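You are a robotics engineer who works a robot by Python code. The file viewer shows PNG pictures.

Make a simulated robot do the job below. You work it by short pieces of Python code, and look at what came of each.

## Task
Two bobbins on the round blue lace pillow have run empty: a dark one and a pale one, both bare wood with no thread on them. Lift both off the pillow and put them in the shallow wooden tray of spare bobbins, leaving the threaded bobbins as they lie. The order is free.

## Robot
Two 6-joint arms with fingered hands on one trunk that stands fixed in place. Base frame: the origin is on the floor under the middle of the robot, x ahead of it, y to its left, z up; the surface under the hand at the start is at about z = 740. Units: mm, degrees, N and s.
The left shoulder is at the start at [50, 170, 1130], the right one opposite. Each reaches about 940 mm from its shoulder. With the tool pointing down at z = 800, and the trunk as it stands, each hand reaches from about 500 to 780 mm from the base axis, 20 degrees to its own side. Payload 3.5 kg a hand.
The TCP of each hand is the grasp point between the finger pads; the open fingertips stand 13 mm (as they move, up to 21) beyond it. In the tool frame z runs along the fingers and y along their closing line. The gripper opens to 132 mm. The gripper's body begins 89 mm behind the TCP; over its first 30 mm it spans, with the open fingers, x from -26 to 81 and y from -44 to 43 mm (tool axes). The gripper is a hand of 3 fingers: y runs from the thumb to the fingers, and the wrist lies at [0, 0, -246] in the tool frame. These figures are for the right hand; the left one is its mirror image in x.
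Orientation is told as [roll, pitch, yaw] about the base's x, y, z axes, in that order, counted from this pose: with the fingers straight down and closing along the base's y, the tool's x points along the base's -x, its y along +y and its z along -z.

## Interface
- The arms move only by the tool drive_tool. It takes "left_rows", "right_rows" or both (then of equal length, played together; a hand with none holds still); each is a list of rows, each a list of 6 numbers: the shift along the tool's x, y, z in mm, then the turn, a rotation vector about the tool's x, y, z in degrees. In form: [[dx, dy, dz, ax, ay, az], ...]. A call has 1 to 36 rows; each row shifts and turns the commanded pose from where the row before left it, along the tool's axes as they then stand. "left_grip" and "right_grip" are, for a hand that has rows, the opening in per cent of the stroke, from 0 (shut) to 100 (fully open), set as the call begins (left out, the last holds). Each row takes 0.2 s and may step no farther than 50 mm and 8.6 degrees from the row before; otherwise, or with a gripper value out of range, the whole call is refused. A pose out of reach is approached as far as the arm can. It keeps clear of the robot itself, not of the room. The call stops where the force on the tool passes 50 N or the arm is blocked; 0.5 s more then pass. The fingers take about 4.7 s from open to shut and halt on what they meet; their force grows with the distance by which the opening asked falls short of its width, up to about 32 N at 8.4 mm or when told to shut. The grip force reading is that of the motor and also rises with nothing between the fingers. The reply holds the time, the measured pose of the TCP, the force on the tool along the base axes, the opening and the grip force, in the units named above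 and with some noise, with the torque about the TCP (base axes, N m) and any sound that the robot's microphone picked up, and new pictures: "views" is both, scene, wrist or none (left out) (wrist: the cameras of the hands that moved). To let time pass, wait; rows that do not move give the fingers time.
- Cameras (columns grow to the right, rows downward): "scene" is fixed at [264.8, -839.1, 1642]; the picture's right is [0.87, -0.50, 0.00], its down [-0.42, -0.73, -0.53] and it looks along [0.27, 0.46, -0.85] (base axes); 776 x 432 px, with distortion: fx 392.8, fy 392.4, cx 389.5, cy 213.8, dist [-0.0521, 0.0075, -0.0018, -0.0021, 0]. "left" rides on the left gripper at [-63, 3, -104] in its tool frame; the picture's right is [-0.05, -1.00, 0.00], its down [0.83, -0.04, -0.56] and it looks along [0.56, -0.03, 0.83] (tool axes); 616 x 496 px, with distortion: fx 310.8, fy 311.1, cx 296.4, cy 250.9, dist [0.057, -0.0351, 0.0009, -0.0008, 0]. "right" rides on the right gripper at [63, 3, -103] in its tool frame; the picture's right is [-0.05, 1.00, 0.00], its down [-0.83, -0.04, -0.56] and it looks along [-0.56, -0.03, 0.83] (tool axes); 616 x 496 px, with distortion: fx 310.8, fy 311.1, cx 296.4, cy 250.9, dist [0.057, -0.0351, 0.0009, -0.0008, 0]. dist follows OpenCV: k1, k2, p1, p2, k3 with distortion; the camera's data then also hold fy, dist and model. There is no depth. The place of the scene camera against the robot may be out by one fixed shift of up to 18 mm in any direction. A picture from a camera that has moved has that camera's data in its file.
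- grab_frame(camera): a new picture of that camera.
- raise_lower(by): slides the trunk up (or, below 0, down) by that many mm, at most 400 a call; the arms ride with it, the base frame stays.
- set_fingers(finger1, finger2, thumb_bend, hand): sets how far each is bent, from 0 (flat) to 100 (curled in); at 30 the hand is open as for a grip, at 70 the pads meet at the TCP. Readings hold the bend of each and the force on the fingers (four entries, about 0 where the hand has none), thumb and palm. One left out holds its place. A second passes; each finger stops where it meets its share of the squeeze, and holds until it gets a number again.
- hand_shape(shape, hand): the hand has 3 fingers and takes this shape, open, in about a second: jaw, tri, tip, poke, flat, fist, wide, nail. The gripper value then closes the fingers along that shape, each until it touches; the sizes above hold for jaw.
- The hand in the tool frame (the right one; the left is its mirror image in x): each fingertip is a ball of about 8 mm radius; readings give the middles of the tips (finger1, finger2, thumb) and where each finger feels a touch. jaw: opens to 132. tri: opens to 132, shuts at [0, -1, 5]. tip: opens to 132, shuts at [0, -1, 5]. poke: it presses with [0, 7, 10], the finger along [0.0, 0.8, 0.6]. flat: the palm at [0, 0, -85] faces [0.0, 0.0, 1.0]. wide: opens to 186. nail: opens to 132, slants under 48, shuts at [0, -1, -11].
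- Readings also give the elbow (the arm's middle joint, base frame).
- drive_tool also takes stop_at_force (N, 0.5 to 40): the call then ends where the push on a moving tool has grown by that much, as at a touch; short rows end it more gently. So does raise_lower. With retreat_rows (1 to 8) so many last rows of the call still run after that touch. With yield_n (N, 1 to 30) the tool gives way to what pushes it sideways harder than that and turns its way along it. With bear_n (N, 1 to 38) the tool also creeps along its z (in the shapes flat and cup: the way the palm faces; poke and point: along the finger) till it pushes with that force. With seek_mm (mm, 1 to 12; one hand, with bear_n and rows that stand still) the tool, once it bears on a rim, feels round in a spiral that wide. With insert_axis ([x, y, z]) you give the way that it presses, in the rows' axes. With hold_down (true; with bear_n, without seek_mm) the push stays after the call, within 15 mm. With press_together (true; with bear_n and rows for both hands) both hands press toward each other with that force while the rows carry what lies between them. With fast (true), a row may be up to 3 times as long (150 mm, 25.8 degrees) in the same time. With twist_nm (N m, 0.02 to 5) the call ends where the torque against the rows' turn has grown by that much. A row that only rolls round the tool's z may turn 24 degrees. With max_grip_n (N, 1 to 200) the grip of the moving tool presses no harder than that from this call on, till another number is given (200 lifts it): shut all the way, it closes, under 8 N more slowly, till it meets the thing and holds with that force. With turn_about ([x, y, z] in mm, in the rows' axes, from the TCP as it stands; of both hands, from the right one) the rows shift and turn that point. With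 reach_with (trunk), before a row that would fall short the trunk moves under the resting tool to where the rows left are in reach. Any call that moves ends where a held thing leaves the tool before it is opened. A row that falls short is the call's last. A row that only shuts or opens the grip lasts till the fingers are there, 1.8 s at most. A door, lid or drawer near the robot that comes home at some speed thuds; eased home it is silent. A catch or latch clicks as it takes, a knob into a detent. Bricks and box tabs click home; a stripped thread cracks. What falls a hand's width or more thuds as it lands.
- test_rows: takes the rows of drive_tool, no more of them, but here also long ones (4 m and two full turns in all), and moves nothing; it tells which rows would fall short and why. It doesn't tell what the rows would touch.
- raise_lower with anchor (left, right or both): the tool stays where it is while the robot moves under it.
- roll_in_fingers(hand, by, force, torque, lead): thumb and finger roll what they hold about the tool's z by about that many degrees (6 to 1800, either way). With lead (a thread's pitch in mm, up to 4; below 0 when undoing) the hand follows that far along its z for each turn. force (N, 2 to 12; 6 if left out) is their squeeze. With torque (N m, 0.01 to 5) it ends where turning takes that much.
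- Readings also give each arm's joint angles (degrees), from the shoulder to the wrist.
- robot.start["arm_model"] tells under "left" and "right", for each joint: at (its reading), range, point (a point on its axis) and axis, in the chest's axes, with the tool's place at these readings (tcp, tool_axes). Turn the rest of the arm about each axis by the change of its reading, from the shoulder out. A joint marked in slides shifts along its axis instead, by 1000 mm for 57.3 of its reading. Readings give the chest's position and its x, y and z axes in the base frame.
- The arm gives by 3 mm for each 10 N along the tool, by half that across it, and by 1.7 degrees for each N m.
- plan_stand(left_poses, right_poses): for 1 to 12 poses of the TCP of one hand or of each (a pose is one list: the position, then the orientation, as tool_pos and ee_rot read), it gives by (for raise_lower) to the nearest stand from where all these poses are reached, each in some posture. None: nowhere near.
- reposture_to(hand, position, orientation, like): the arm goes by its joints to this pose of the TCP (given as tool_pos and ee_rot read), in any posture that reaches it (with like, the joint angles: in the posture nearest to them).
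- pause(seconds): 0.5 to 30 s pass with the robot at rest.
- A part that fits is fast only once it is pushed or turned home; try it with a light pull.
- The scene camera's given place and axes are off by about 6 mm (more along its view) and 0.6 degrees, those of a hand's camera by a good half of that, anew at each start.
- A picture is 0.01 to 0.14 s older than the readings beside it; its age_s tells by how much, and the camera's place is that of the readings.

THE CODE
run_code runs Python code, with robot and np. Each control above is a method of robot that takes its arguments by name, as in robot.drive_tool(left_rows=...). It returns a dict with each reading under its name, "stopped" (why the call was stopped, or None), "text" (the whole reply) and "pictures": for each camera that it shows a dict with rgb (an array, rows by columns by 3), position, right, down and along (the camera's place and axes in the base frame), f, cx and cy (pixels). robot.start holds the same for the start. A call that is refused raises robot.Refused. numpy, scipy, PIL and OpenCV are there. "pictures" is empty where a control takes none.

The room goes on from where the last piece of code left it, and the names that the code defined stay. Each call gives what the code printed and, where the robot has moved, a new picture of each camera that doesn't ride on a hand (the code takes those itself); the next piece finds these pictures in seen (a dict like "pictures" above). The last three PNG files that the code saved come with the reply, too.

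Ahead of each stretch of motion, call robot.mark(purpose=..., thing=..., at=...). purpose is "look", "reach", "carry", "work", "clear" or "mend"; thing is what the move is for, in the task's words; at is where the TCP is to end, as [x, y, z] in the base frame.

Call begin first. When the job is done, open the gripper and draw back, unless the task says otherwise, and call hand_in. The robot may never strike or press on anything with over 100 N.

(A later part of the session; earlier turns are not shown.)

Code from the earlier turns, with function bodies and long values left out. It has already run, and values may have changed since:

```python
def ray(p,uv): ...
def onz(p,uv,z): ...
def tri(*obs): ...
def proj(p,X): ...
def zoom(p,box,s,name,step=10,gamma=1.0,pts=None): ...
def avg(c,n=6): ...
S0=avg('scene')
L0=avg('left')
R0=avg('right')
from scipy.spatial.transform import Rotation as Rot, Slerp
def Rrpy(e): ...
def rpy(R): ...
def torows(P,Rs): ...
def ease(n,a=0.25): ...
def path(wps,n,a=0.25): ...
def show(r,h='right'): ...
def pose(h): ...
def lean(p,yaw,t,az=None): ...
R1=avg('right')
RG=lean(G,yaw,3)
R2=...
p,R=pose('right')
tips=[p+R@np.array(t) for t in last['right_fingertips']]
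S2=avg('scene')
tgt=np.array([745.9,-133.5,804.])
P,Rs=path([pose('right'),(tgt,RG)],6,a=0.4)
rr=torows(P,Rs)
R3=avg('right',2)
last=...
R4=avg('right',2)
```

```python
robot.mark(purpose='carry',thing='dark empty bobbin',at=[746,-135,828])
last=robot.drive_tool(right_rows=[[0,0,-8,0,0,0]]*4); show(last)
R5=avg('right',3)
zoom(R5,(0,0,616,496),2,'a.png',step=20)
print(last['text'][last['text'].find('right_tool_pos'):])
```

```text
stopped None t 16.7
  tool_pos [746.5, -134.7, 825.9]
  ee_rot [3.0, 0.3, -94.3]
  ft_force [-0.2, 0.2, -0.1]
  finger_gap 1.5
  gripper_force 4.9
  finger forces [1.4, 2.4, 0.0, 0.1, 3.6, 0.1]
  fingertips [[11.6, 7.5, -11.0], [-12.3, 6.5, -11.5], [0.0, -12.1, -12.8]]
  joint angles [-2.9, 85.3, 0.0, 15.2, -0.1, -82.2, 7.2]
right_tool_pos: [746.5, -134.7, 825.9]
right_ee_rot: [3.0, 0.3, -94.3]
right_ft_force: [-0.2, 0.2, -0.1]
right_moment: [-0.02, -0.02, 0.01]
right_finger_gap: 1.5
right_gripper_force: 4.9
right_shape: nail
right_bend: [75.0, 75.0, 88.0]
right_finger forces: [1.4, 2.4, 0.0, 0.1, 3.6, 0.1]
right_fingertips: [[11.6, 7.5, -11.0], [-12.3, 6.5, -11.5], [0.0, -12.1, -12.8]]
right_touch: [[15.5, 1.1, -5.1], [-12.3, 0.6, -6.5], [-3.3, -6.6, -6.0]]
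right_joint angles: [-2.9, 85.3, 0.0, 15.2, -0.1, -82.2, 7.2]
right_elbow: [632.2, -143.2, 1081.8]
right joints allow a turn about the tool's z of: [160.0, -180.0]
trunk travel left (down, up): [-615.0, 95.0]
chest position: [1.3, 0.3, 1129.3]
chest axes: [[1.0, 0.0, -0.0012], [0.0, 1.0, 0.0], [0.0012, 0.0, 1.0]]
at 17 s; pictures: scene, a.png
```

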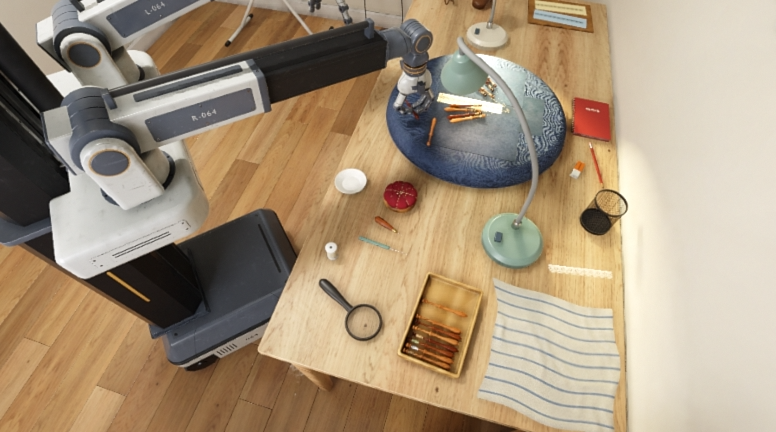

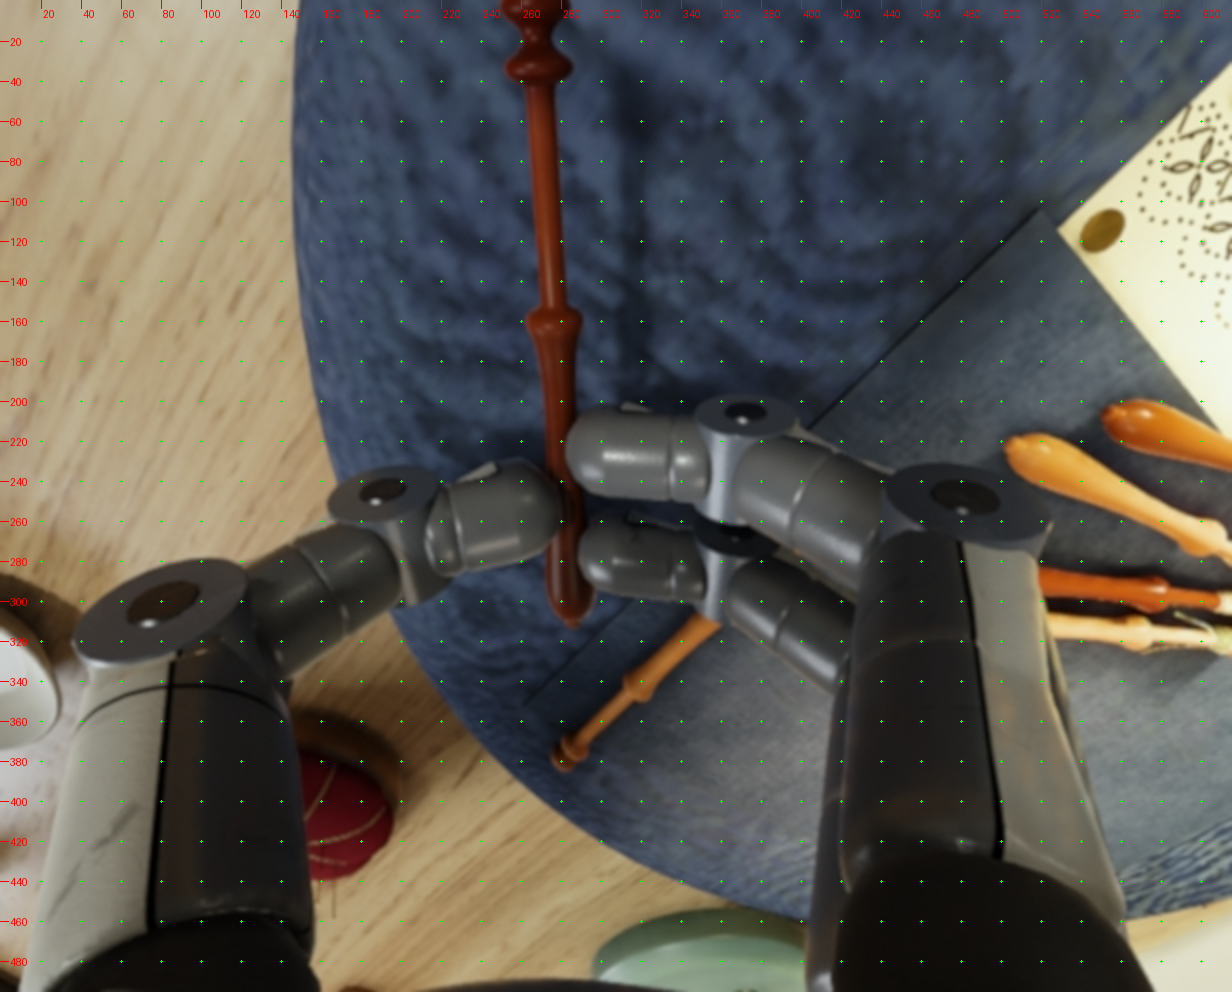

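```python
from scipy.optimize import least_squares
camT=dict(R5); camT.update(position=np.array([63,3,-103.]),right=np.array([-0.051,0.9987,0]),down=np.array([-0.8309,-0.0432,-0.5547]),along=np.array([-0.554,-0.027,0.832]))
def onx(p,uv,x):
    o,d=ray(p,(uv[0]+5,uv[1]-4)); return (o+d*(x-o[0])/d[0]).round(1)
print('f1 distal',onx(camT,(372,205.5),22),onx(camT,(398,208),22),'mid',onx(camT,(482,248),23),onx(camT,(526,257),23))
print('th distal',onx(camT,(190,244),11),onx(camT,(163,253),11),'mid',onx(camT,(81,300),12),onx(camT,(37,320),12))
# correct the scene camera by points measured with the hand cameras
known=[((402.3,101.2),(751,-65.5,805.5)),((418.5,124),(743,-172.7,806)),((427.8,144.5),(723,-252,807.5)),((430.2,134),(750,-223,808)),((400,193),(586.4,-333,776.8))]
def mk(x):
    p=dict(S0);Q=Rot.from_rotvec(x[3:],degrees=True).as_matrix()
    p['position']=S0['position']+x[:3]
    for k in('right','down','along'):p[k]=Q@S0[k]
    return p
pairs=[((428.5,272.5),(286.5,219.5)),((481.3,291.7),(222.5,269.5)),((457.5,376),(93,173.5)),((398.7,353.5),(155.5,93.5))]
def res(x):
    p=mk(x[:6]); r=[(proj(p,X)[0]-uv)/0.8 for uv,X in known[:4]]
    r+=[(proj(p,onz(R0,b,x[6]))[0]-a)/1.0 for a,b in pairs]
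    r+=[(proj(p,onz(R0,(85.5,127.5),740))[0]-(436.5,389))/1.5]
    r+=[(proj(R1,onz(R0,pairs[1][1],x[6]))[0]-(28,177))/3]
    return np.r_[np.concatenate(r),x[:3]/10,x[3:6]/0.6]
f=least_squares(res,[0,0,0,0,0,0,765]);print(f.x.round(1),f.fun.round(1))
SC=mk(f.x[:6]);zr=f.x[6]
TC=np.array([onz(R0,b,zr) for a,b in pairs]);print(TC.round(1))
A,B,C,D=TC; el=((D-A)+(C-B));el/=np.linalg.norm(el); ew=np.array([-el[1],el[0],0]); print(el,ew,np.degrees(np.arctan2(ew[1],ew[0])))
def tr(X): return np.array([(X-A)@el,(X-A)@ew]).round(1)
print([tr(x) for x in TC])
for n,uv in dict(lone_head=(244.5,187),lone_tip=(193.5,234),next_head=(220,163),next_tip=(171,215)).items(): print(n,onz(R0,uv,750).round(1),tr(onz(R0,uv,750)))
print('shade',tri((SC,(464.5,76)),(R1,(323-3,415+3))),tri((SC,(464.5,76)),(R1,(323+2,415-2))))
```

```text
f1 distal [ 22.   25.4 -16.5] [ 22.   32.4 -19. ] mid [ 23.   43.8 -43.4] [ 23.   50.8 -47.5]
th distal [ 11.  -32.7 -15.9] [ 11.  -39.9 -20.7] mid [ 12.  -52.6 -42.8] [ 12.  -59.3 -49.3]
[ 1.000e-01 -5.900e+00 -6.200e+00 -2.000e-01  0.000e+00  5.000e-01
  7.533e+02] [-0.1 -0.3  0.1  0.2 -0.4 -0.2 -0.2  0.   0.7  0.3 -0.7  0.3  0.1  0.4
  0.8  0.1 -0.5 -0.9 -1.   0.4  0.  -0.6 -0.6 -0.4  0.1  0.9]
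[[ 535.9 -563.3  753.3]
 [ 615.7 -665.5  753.3]
 [ 461.1 -795.4  753.3]
 [ 377.6 -692.9  753.3]]
[-0.76983939 -0.63823766  0.        ] [ 0.63823766 -0.76983939  0.        ] -50.33946871721629
[array([0., 0.]), array([  3.8, 129.5]), array([205.7, 130.9]), array([204.6,  -1.3])]
lone_head [ 488.1 -614.2  750. ] [69.3  8.6]
lone_tip [ 554.  -695.6  750. ] [ 70.5 113.4]
next_head [ 455.9 -639.5  750. ] [110.2   7.6]
next_tip [ 523.1 -718.6  750. ] [108.9 111.3]
shade (array([ 764.3, -302.3, 1059.7]), [0.2, 0.2]) (array([ 767.4, -299. , 1056.1]), [0.2, 0.2])
at 17 s; pictures: none, as the robot has not moved
```

```python
T1=A+90*el+81*ew; T1[2]=745
RT=lean(T1,-50.3,4)
tgt=T1-RT[:,2]*58
wps=[pose('right'),([640,-165,872],lean([640,-165],-88,3)),([535,-340,880],lean([535,-340],-72,3)),([505,-560,855],lean([505,-560],-55,4)),(tgt,RT)]
P,Rs=path(wps,24)
rr=torows(P,Rs)
W=P-246*Rs[:,:,2]; print(np.linalg.norm(W[:,:2]-[765,-301],axis=1).min(),np.linalg.norm(np.array(rr)[:,:3],axis=1).max())
t=robot.test_rows(right_rows=rr)['text'];print(t)
if t.startswith('every'):
    robot.mark(purpose='carry',thing='dark empty bobbin',at=[float(x) for x in tgt])
    last=robot.drive_tool(right_rows=rr)
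    show(last)
    R6=avg('right')
    zoom(R6,(0,0,616,496),2,'a.png',step=20,pts=proj(R6,list(TC)+[T1]))
```

```text
168.93310580433842 42.23021011904577
every row is in reach
right fingertips at the last pose, as now bent (base frame): [[514.0, -666.0, 813.0], [530.0, -685.0, 815.0], [507.0, -688.0, 815.0]]
stopped None t 22.7
  tool_pos [515.9, -680.5, 804.6]
  ee_rot [0.1, -3.7, -50.3]
  ft_force [0.5, 0.6, -0.6]
  finger_gap 1.4
  gripper_force 4.7
  finger forces [1.5, 2.8, 0.0, 0.0, 4.3, 0.0]
  fingertips [[11.6, 7.5, -11.0], [-12.3, 6.5, -11.5], [0.0, -12.1, -12.8]]
  joint angles [47.6, 83.4, 0.0, 14.8, -0.2, -79.6, -87.2]
at 23 s; pictures: scene, a.png
```

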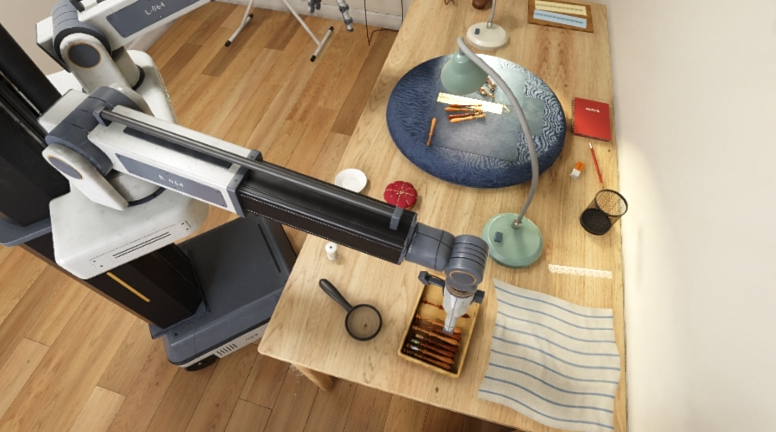

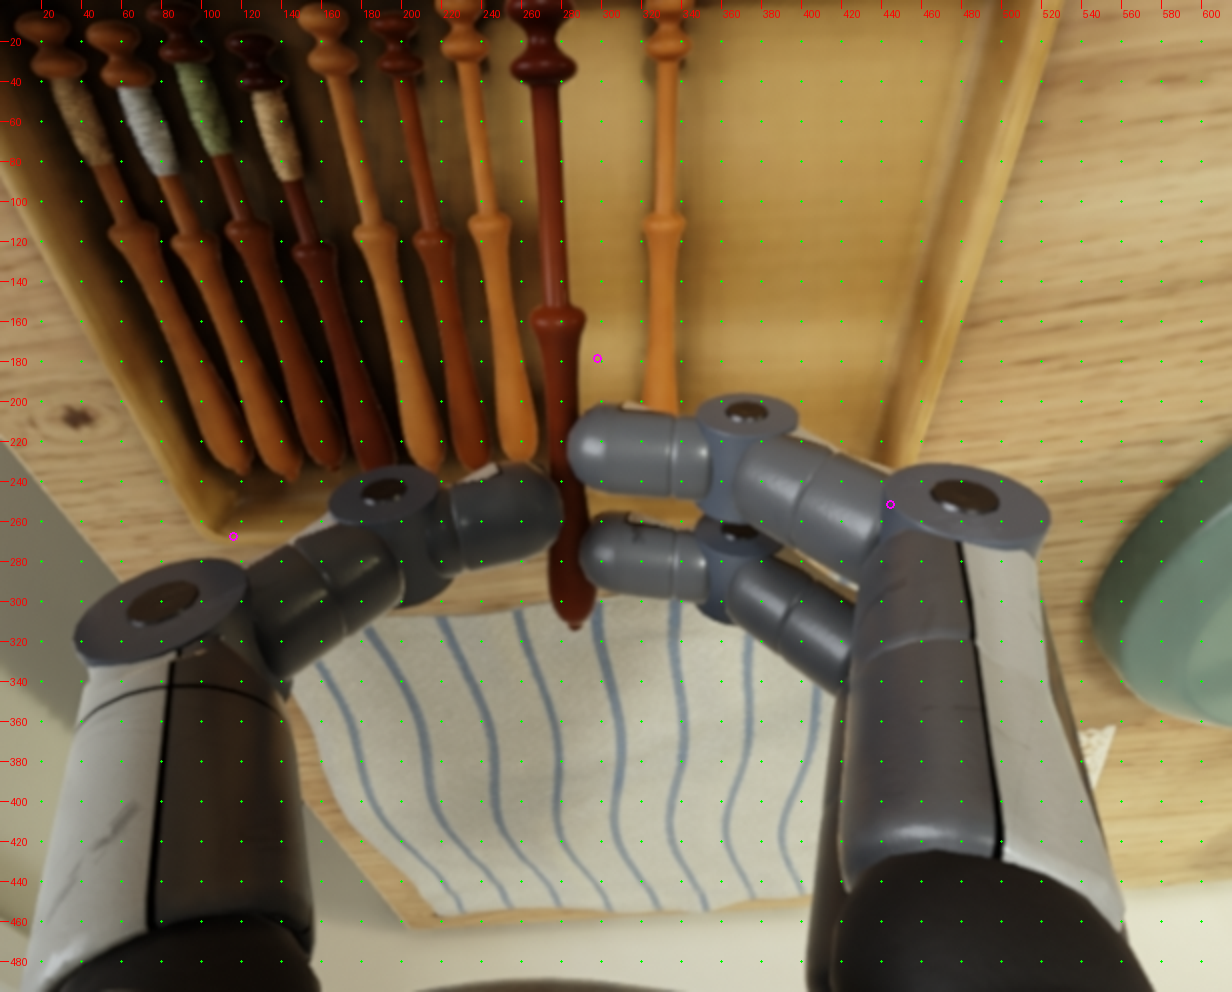

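```python
def cor(p,du=-2.5,dv=2):
    q=dict(p);q['cx']=p['cx']+du;q['cy']=p['cy']+dv;return q
for du,dv in((0,0),(-2.5,2)):
  a,b=cor(R0,du,dv),cor(R6,du,dv)
  for n,u0,u6 in [('knot',(85.5,127.5),(37.5,208)),('lone collar',(224,206.5),(331,111)),('next collar',(201,183.5),(244,111)),('3rd collar',(182.5,168),(187,116.5)),('white',(163.5,129),(74,65)),('green',(175.5,136),(102,54)),('cornerC',(93.5,173.5),(108,266)),('lone head2',(242.5,189.5),(333,21))]:
    X,e=tri((a,u0),(b,u6));print(n,X,e,tr(X))
  for z in (760,765,770): print('rim',z,tr(onz(b,(518,10),z)),tr(onz(b,(452,225),z)),tr(onz(a,(286.5,219.5),z)),tr(onz(a,(222.5,269.5),z)))
  print('floor edge',tr(onz(b,(485,20),743)),tr(onz(b,(435,220),743)))
p,R=pose('right');print(tr(p))
def onzt(uv,z):
    o,d=ray(camT,(uv[0]+5,uv[1]-4)); return (o+d*(z-o[2])/d[2]).round(1)
print(onzt((271,33),-3),onzt((278,160),-3),onzt((286,314),-3))
```

```text
knot [ 410.2 -788.3  742.7] [0.1, 0.1] [240.3  93. ]
lone collar [ 507.  -643.   763.3] [1.5, 1.5] [73.1 42.9]
next collar [ 477.2 -666.2  759.4] [0.8, 0.8] [110.8  41.7]
3rd collar [ 458.2 -684.9  755.7] [0.4, 0.4] [137.4  44. ]
white [ 413.3 -694.8  754.2] [0.1, 0.1] [178.3  22.9]
green [ 421.4 -683.7  754.4] [0.5, 0.5] [165.   19.6]
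cornerC [ 457.9 -788.6  761.4] [0.7, 0.7] [203.8 123.6]
lone head2 [ 489.9 -619.   750. ] [2.2, 2.2] [70.9 13.5]
rim 760 [ 7.3 13.8] [  7.9 105.8] [ 2.5 -2.6] [  6.2 124.7]
rim 765 [10.2 13.6] [ 10.6 102.4] [ 4.3 -4.5] [  7.9 121. ]
rim 770 [13.  13.5] [13.4 99. ] [ 6.1 -6.4] [  9.7 117.4]
floor edge [10.2 17.2] [  9.3 113.2]
knot [ 409.4 -787.9  739.4] [1.1, 1.1] [240.7  92.1]
lone collar [ 510.9 -643.3  748.8] [1.7, 1.7] [70.3 45.6]
next collar [ 478.  -666.4  750.7] [1.7, 1.7] [110.3  42.4]
3rd collar [ 458.1 -684.8  749.3] [1.5, 1.5] [137.4  43.8]
white [ 412.3 -694.2  749.9] [1.2, 1.2] [178.7  21.8]
green [ 420.4 -683.1  749.7] [1.5, 1.5] [165.3  18.5]
cornerC [ 457.5 -787.8  758.6] [0.6, 0.6] [203.6 122.8]
lone head2 [ 491.4 -617.4  739.7] [2.3, 2.3] [68.8 13.2]
rim 760 [ 6.6 13.2] [  6.9 104.6] [ 2.4 -7.1] [  6.1 119.1]
rim 765 [ 9.5 13.1] [  9.7 101.2] [ 4.2 -9. ] [  7.8 115.6]
rim 770 [12.3 12.9] [12.5 97.9] [  6.1 -10.8] [  9.6 112. ]
floor edge [ 9.4 16.6] [  8.1 111.8]
[90.2 77.4]
[65.6 -2.  -3. ] [33.1 -2.7 -3. ] [-34.8  -4.2  -3. ]
at 23 s; pictures: none, as the robot has not moved
```

```python
T1=A+87.5*el+80.5*ew; T1[2]=750
P,Rs=path([pose('right'),(T1,RT)],10,a=0.1)
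rr=torows(P,Rs)
t=robot.test_rows(right_rows=rr)['text'];print(t)
if t.startswith('every'):
    robot.mark(purpose='carry',thing='dark empty bobbin',at=[float(x) for x in T1])
    last=robot.drive_tool(right_rows=rr,stop_at_force=2.0)
    show(last);print(tr(pose('right')[0]))
    R7=avg('right',3)
    zoom(R7,(0,0,616,496),2,'a.png',step=20)
```

```text
every row is in reach
right fingertips at the last pose, as now bent (base frame): [[518.0, -667.0, 759.0], [534.0, -685.0, 760.0], [511.0, -688.0, 760.0]]
stopped stopped in row 10 (right hand): the force on the tool changed by as much as was asked; the commanded pose now lies on the row's line, as far along as the tool got t 25.8
  tool_pos [521.9, -681.8, 750.3]
  ee_rot [0.2, -4.1, -50.3]
  ft_force [-0.2, 0.7, 0.1]
  finger_gap 1.6
  gripper_force 5.3
  finger forces [2.3, 2.9, 0.1, 0.1, 4.6, 0.0]
  fingertips [[11.6, 7.5, -11.0], [-12.1, 7.5, -10.9], [0.0, -12.1, -12.8]]
  joint angles [47.3, 79.0, 0.0, 15.4, -0.1, -74.7, -86.8]
[86.4 82.3]
at 26 s; pictures: scene, a.png
```

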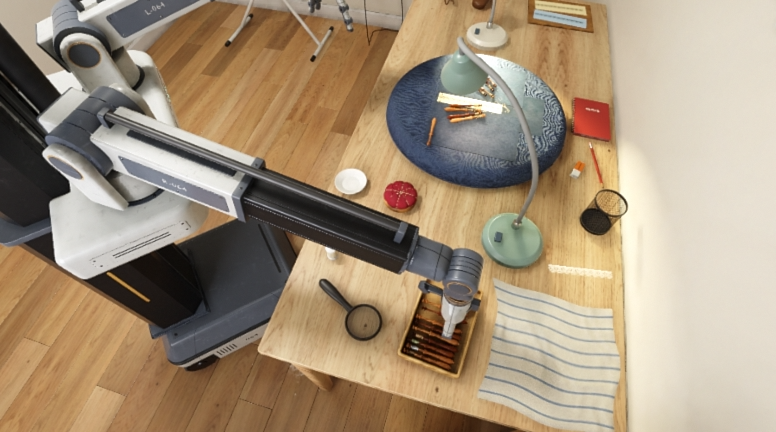

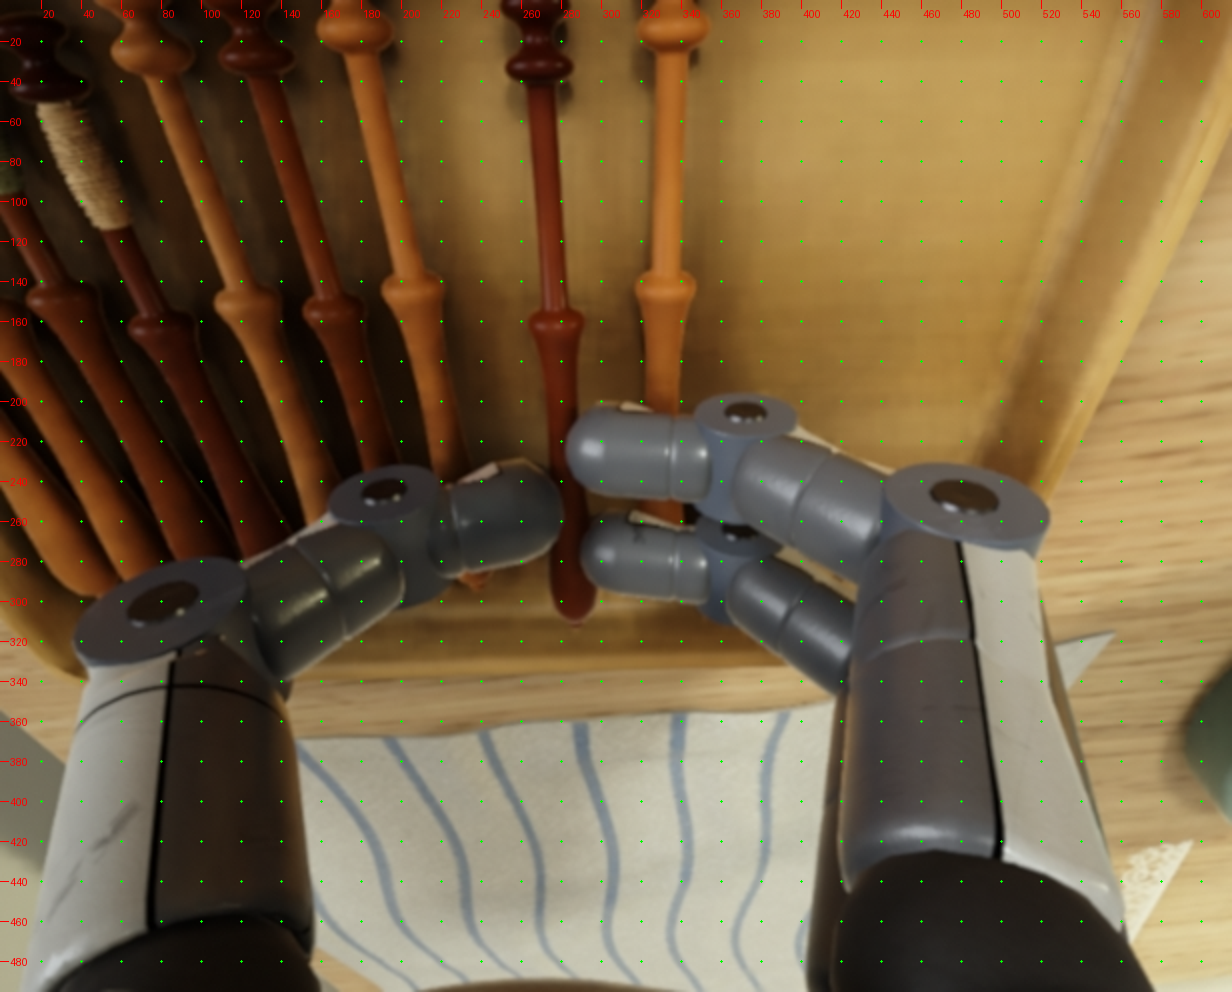

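```python
robot.mark(purpose='clear',thing='dark empty bobbin',at=[520,-679,800])
last=robot.drive_tool(right_rows=[[0,0,-0.7,0,0,0]]*3+[[0,0,-3,0,0,0],[0,0,-8,0,0,0],[0,0,-16,0,0,0],[0,0,-20,0,0,0]],right_grip=11)
show(last)
R8=avg('right',3)
zoom(R8,(0,0,616,496),2,'a.png',step=20)
w=np.array([742.4,-134.1,844.8])-246*Rrpy([3.2,0.5,-94.3])[:,2]
for h in (0,35,40,45,50): print(h,proj(SC,w+[2*h/40,-h,0]).round(1))
w0=np.array([400.3,-542.6,1272]);ax=np.array([-0.729,-0.684,0])
for h in (0,35,40,45,50): print(h,proj(SC,w0+h*ax).round(1))
Ph=np.array([723,-252,807.5]);print('pale tip',onz(cor(R1),(421.5,166),808),onz(cor(R1),(333.5,148),807.5),onz(SC,(434,117),808))
```

```text
stopped None t 28.5
  tool_pos [517.3, -677.4, 799.0]
  ee_rot [0.1, -4.1, -50.3]
  ft_force [0.4, 1.0, 0.3]
  finger_gap 15.1
  gripper_force 0.1
  finger forces [0.1, 0.0, 0.0, 0.1, 0.0, 0.0]
  fingertips [[12.6, 15.1, -11.6], [-11.8, 14.9, -10.4], [0.2, -15.8, -12.0]]
  joint angles [47.3, 82.9, 0.0, 14.7, -0.1, -78.6, -86.9]
0 [[412.4  29.1]]
35 [[421.   36.8]]
40 [[422.3  37.9]]
45 [[423.5  39. ]]
50 [[424.8  40.1]]
0 [[364.1 141.6]]
35 [[354.3 162.8]]
40 [[352.8 165.9]]
45 [[351.4 169.1]]
50 [[349.9 172.4]]
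pale tip [ 794.78544324 -170.3628896   808.        ] [ 722.72779863 -249.34675135  807.5       ] [ 796.73836644 -171.61862969  808.        ]
at 29 s; pictures: scene, a.png
```

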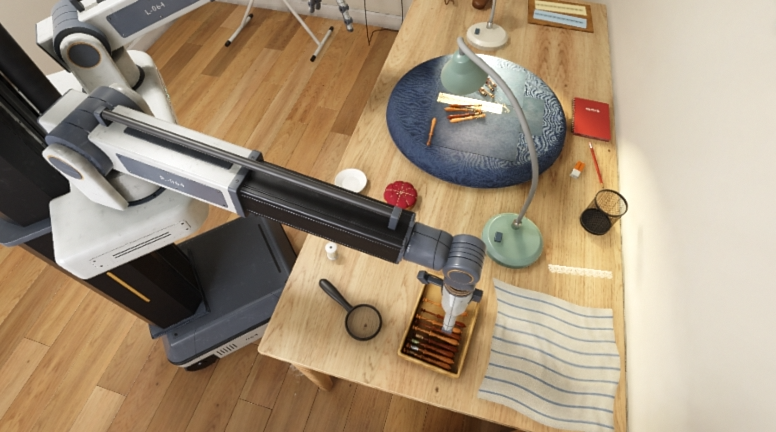

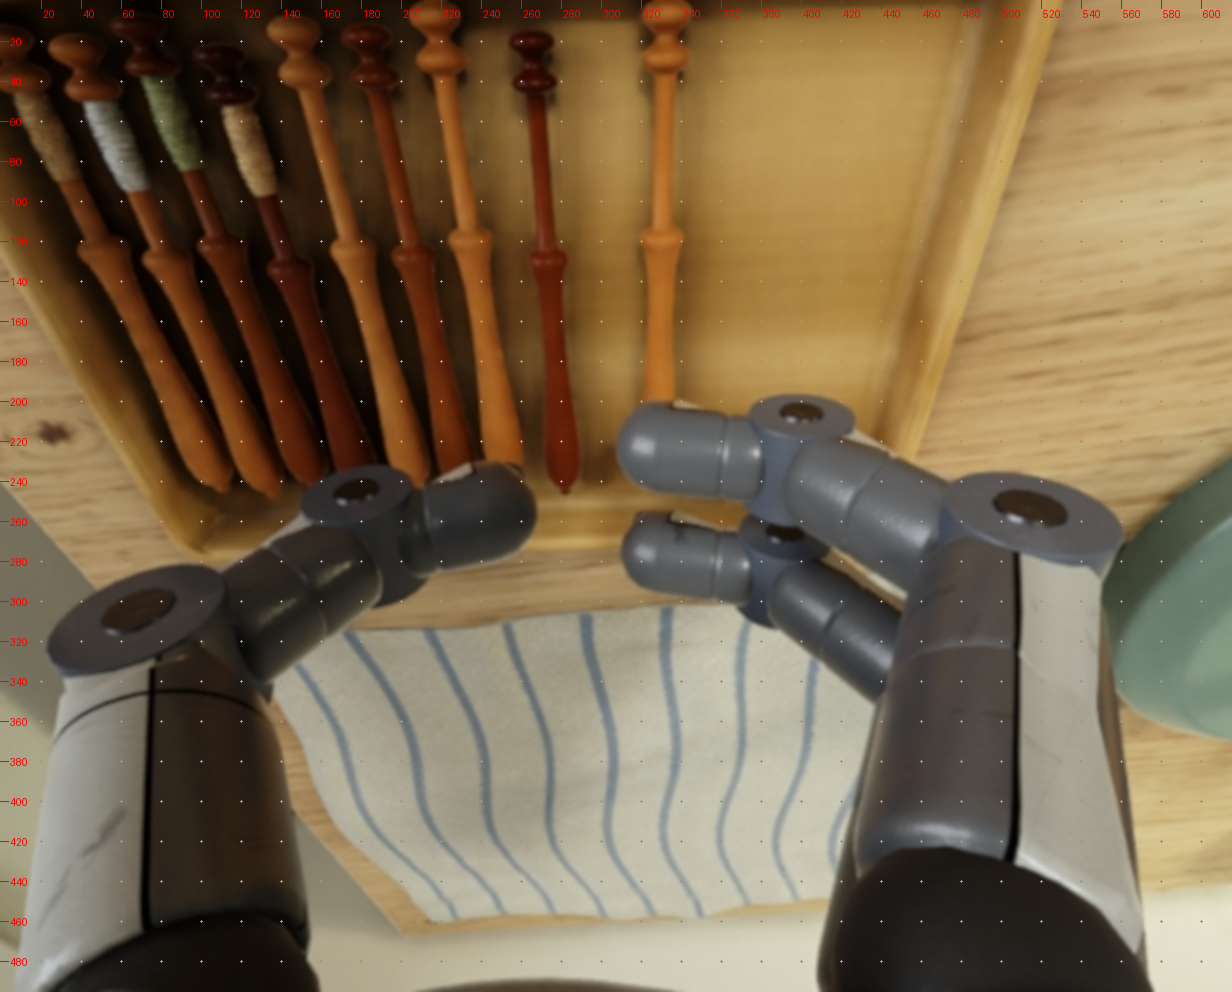

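```python
Ph=np.array([723,-251,807.5]);Pt=np.array([795.5,-171.5,808]);u=(Pt-Ph)/np.linalg.norm(Pt-Ph)
G=Ph+66.5*u; G[2]=800
z=np.array([G[0]-739,G[1]+190,0]);z[2]=-np.sqrt(246**2-z@z);z/=246
y=np.cross(z,u);y/=np.linalg.norm(y);RG=np.stack([np.cross(y,z),y,z],1);print(G,rpy(RG))
tgt=G-z*38
wps=[pose('right'),([505,-560,855],lean([505,-560],-66,4)),([535,-340,880],lean([535,-340],-96,5)),([640,-200,868],lean([640,-200],-122,7,-20)),(tgt,RG)]
P,Rs=path(wps,22)
rr=torows(P,Rs)
W=P-246*Rs[:,:,2]; print(np.linalg.norm(W[:,:2]-[765.5,-301],axis=1).round(),np.linalg.norm(np.array(rr)[:,:3],axis=1).max())
t=robot.test_rows(right_rows=rr+[[0,0,42,0,0,0]])['text'];print(t)
if t.startswith('every'):
    robot.mark(purpose='reach',thing='pale empty bobbin',at=[float(x) for x in tgt])
    last=robot.drive_tool(right_rows=rr,right_grip=16)
    show(last)
    R9=avg('right');S9=avg('scene')
    zoom(R9,(0,0,616,496),2,'a.png',step=20,pts=proj(cor(R9,-5,4),[Ph,Pt,Ph+66.5*u]))
    zoom(S9,(370,0,520,160),6,'b.png')
```

```text
[ 767.80911067 -201.86449244  800.        ] [   6.84755331    2.46640889 -132.09910143]
[446. 444. 438. 428. 413. 393. 370. 346. 321. 298. 278. 261. 248. 234.
 220. 208. 191. 166. 145. 131. 122. 118. 117.] 47.30730779123316
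every row is in reach
right fingertips at the last pose, as now bent (base frame): [[786.0, -203.0, 812.0], [770.0, -221.0, 811.0], [755.0, -191.0, 809.0]]
stopped None t 33.4
  tool_pos [763.0, -199.8, 840.5]
  ee_rot [6.9, 2.9, -131.9]
  ft_force [0.0, 1.0, -1.6]
  finger_gap 19.5
  gripper_force 0.1
  finger forces [0.0, 0.0, 0.1, 0.0, 0.0, 0.1]
  fingertips [[11.4, 18.0, -10.8], [-11.8, 17.7, -11.5], [0.2, -18.8, -12.2]]
  joint angles [1.6, 86.3, 0.0, 15.1, -2.3, -79.2, 40.8]
at 33 s; pictures: scene, a.png, b.png
```

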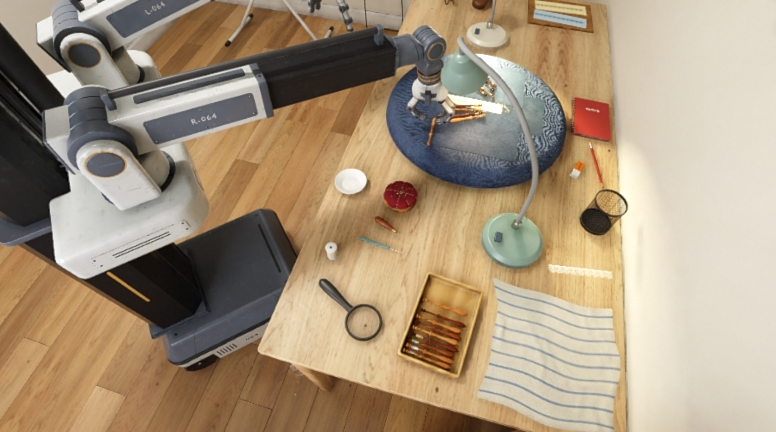

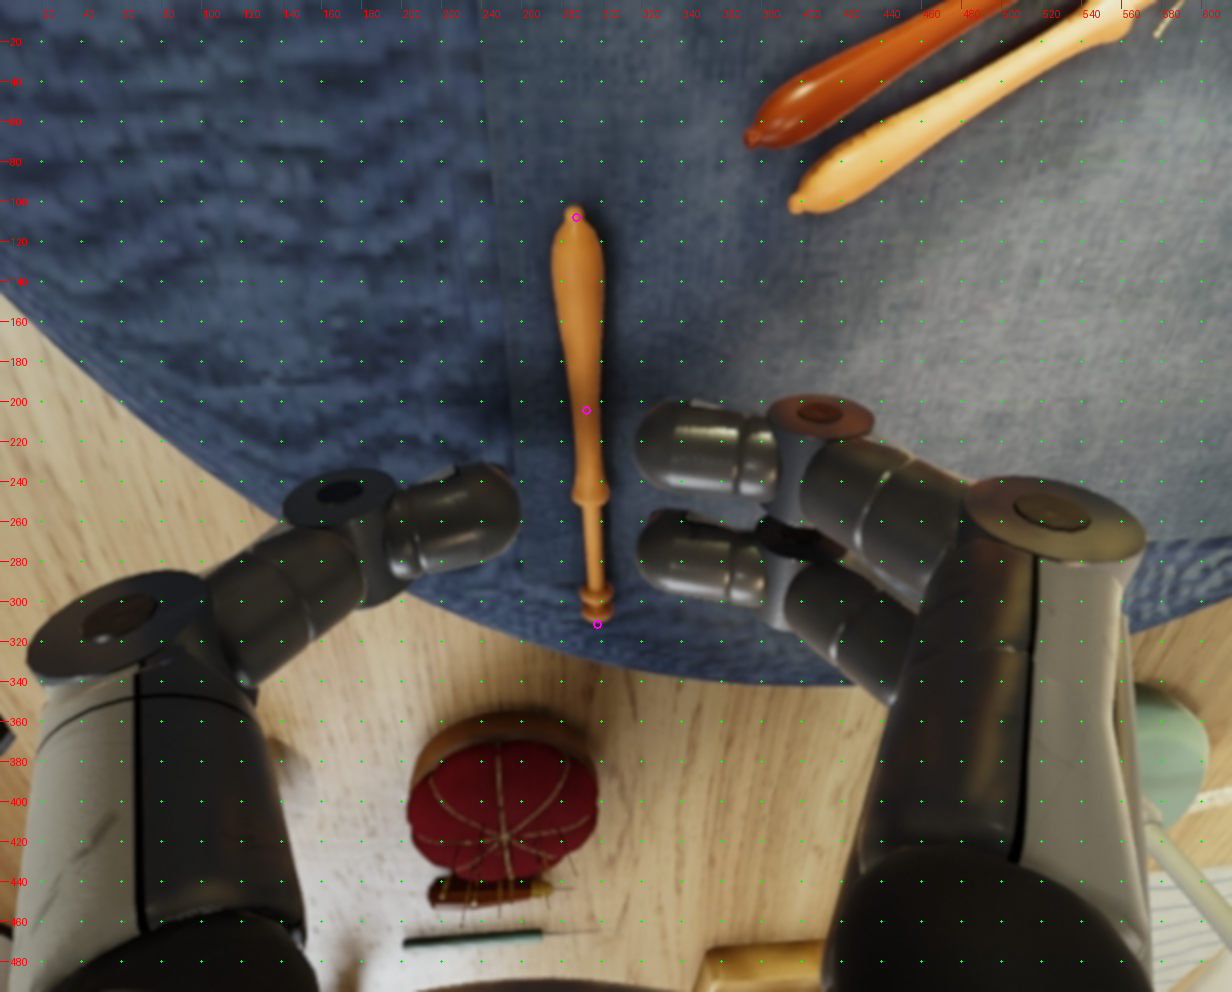

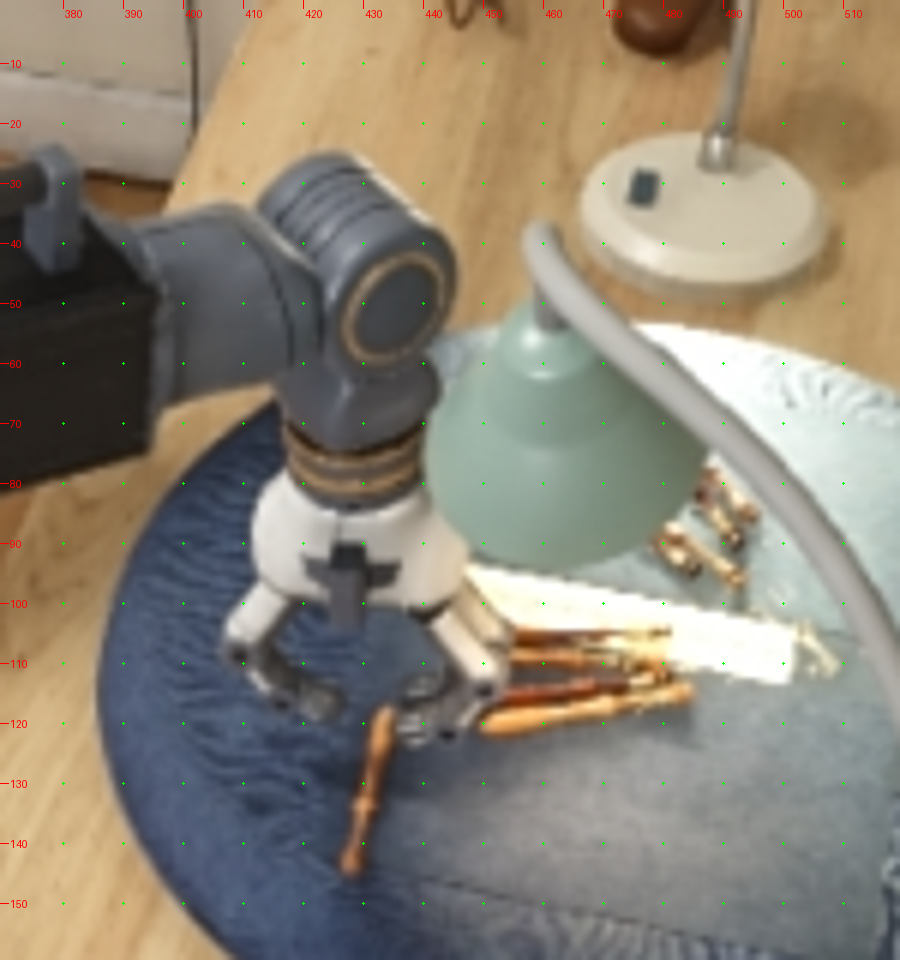

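```python
Gc=Ph+67.5*u
tgt=Gc+z*5.5
P,Rs=path([pose('right'),(tgt,RG)],6,a=0.4)
rr=torows(P,Rs)
robot.mark(purpose='reach',thing='pale empty bobbin',at=[float(x) for x in Gc+z*8])
last=robot.drive_tool(right_rows=rr); show(last)
R3=avg('right',2)
zoom(R3,(130,100,470,380),3,'a.png',step=20)
if last['stopped'] is None and np.linalg.norm(last['right_ft_force'])<6:
    last=robot.drive_tool(right_rows=[[0]*6]*7,bear_n=3); show(last); print(last.get('right_mean force'))
    if last['stopped'] is None and max(last['right_finger forces'])>0.8:
        last=robot.drive_tool(right_rows=[[0]*6]*6,right_grip=0,max_grip_n=5,bear_n=3); show(last); print(last.get('right_mean force'),last.get('right_touch'))
R4=avg('right',2)
zoom(R4,(130,100,470,380),3,'b.png',step=20)
```

```text
stopped None t 35.1
  tool_pos [770.7, -202.2, 800.8]
  ee_rot [6.9, 2.2, -131.9]
  ft_force [-1.1, -0.3, 1.7]
  finger_gap 19.6
  gripper_force 0.0
  finger forces [0.2, 0.0, 0.1, 0.1, 0.0, 0.0]
  fingertips [[11.4, 18.0, -10.8], [-11.8, 17.7, -11.5], [0.2, -18.8, -12.2]]
  joint angles [1.6, 83.2, 0.0, 15.8, -2.8, -76.4, 40.9]
stopped None t 36.8
  tool_pos [770.6, -202.4, 800.5]
  ee_rot [6.9, 2.2, -131.9]
  ft_force [1.3, 1.0, 3.5]
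  finger_gap 21.1
  gripper_force 0.1
  finger forces [0.0, 0.1, 0.1, 0.0, 0.0, 0.0]
  fingertips [[11.4, 18.0, -10.8], [-11.8, 17.7, -11.5], [0.9, -19.7, -12.6]]
  joint angles [1.6, 83.2, 0.0, 15.8, -2.8, -76.4, 40.9]
[0.14, 0.42, 2.91]
at 37 s; pictures: scene, a.png, b.png
```

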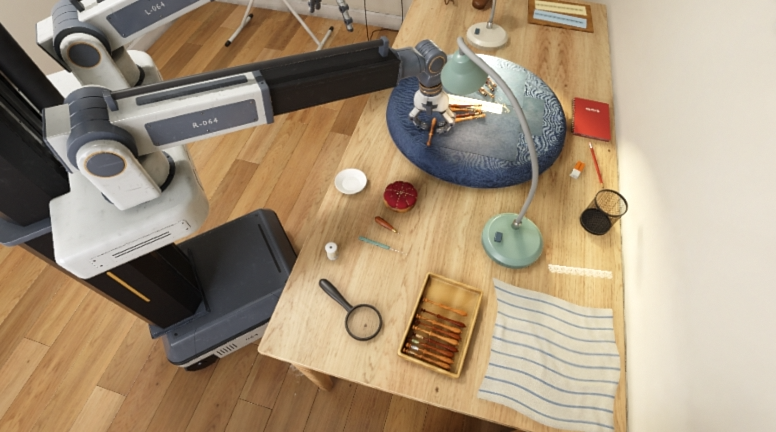

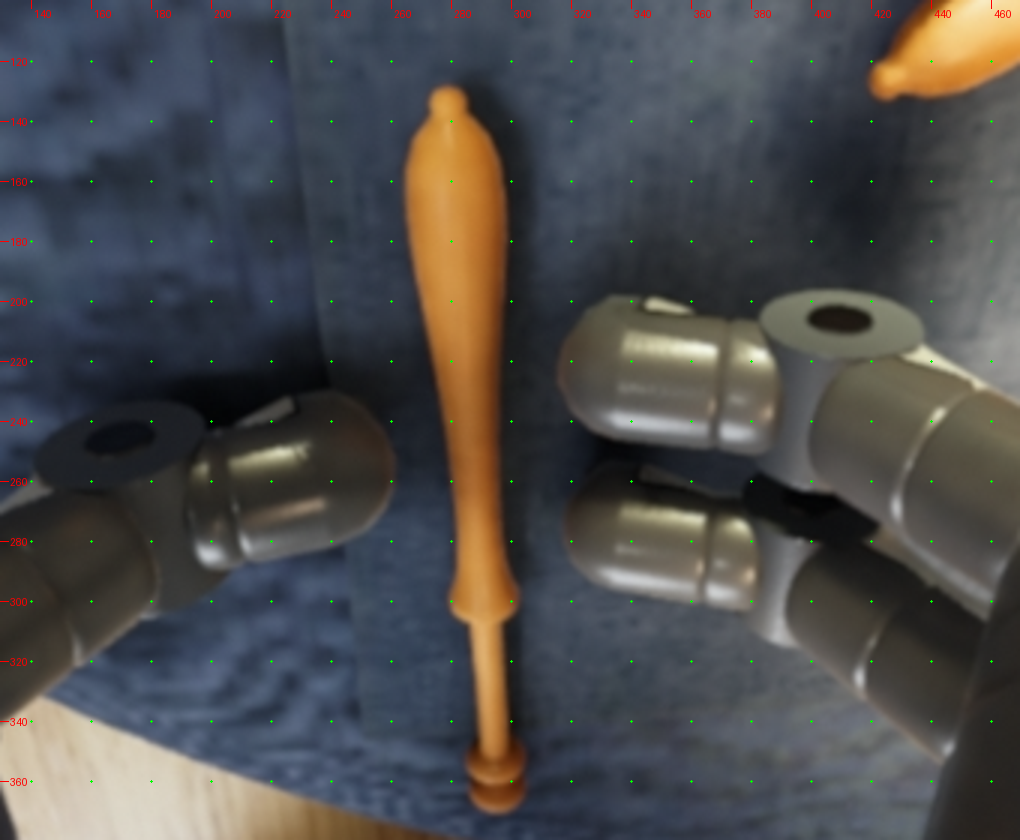

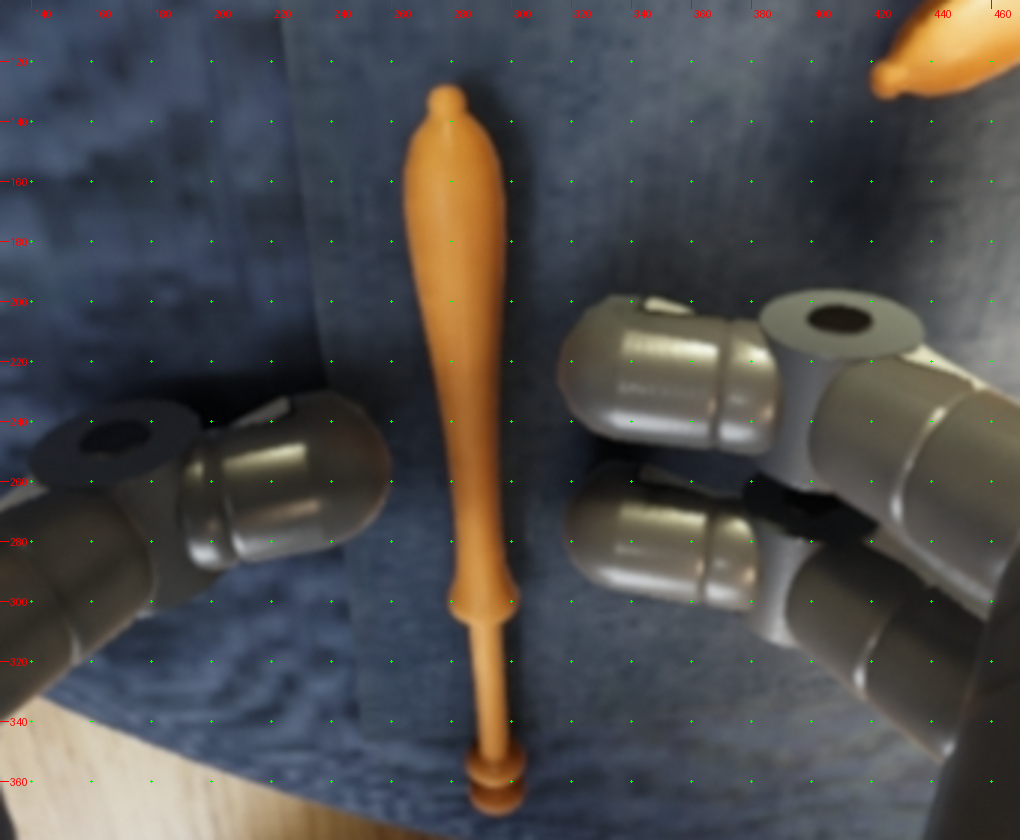

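```python
last=robot.drive_tool(right_rows=[[0]*6]*6,right_grip=0,max_grip_n=5,bear_n=3); show(last); print(last.get('right_mean force'),last.get('right_touch'))
R4=avg('right',2)
zoom(R4,(130,100,470,380),3,'b.png',step=20)
ff=last['right_finger forces']
if last['stopped'] is None and ff[4]>1 and ff[0]+ff[1]>1:
    robot.mark(purpose='carry',thing='pale empty bobbin',at=[766,-201,830])
    last=robot.drive_tool(right_rows=[[0,0,-8,0,0,0]]*4); show(last);print(last.get('right_touch'))
    R10=avg('right',3)
    zoom(R10,(0,0,616,496),2,'a.png',step=20)
```

```text
stopped None t 39.4
  tool_pos [769.2, -203.4, 801.7]
  ee_rot [6.9, 2.2, -131.9]
  ft_force [-0.1, 0.6, 2.8]
  finger_gap 1.1
  gripper_force 4.4
  finger forces [2.7, 2.3, 0.0, 0.1, 4.9, 0.0]
  fingertips [[11.6, 7.3, -9.5], [-11.2, 6.9, -10.9], [-0.2, -12.4, -11.8]]
  joint angles [1.6, 83.2, 0.0, 15.8, -2.8, -76.4, 40.9]
[-0.03, 0.42, 3.02] [[12.4, 0.7, -8.1], [-12.3, 0.7, -7.8], [-0.3, -4.8, -8.1]]
stopped None t 41.2
  tool_pos [767.1, -200.2, 831.4]
  ee_rot [6.9, 2.2, -131.9]
  ft_force [-0.3, 0.4, 0.2]
  finger_gap 0.4
  gripper_force 5.5
  finger forces [2.5, 1.7, 0.1, 0.0, 4.5, 0.1]
  fingertips [[11.8, 6.2, -10.0], [-11.2, 6.9, -10.9], [-0.2, -9.9, -11.8]]
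  joint angles [1.5, 85.6, 0.0, 15.4, -2.8, -78.8, 40.9]
[[12.8, 1.0, -6.3], [-13.0, 1.1, -6.1], [2.7, -4.7, -5.4]]
at 41 s; pictures: scene, b.png, a.png
```

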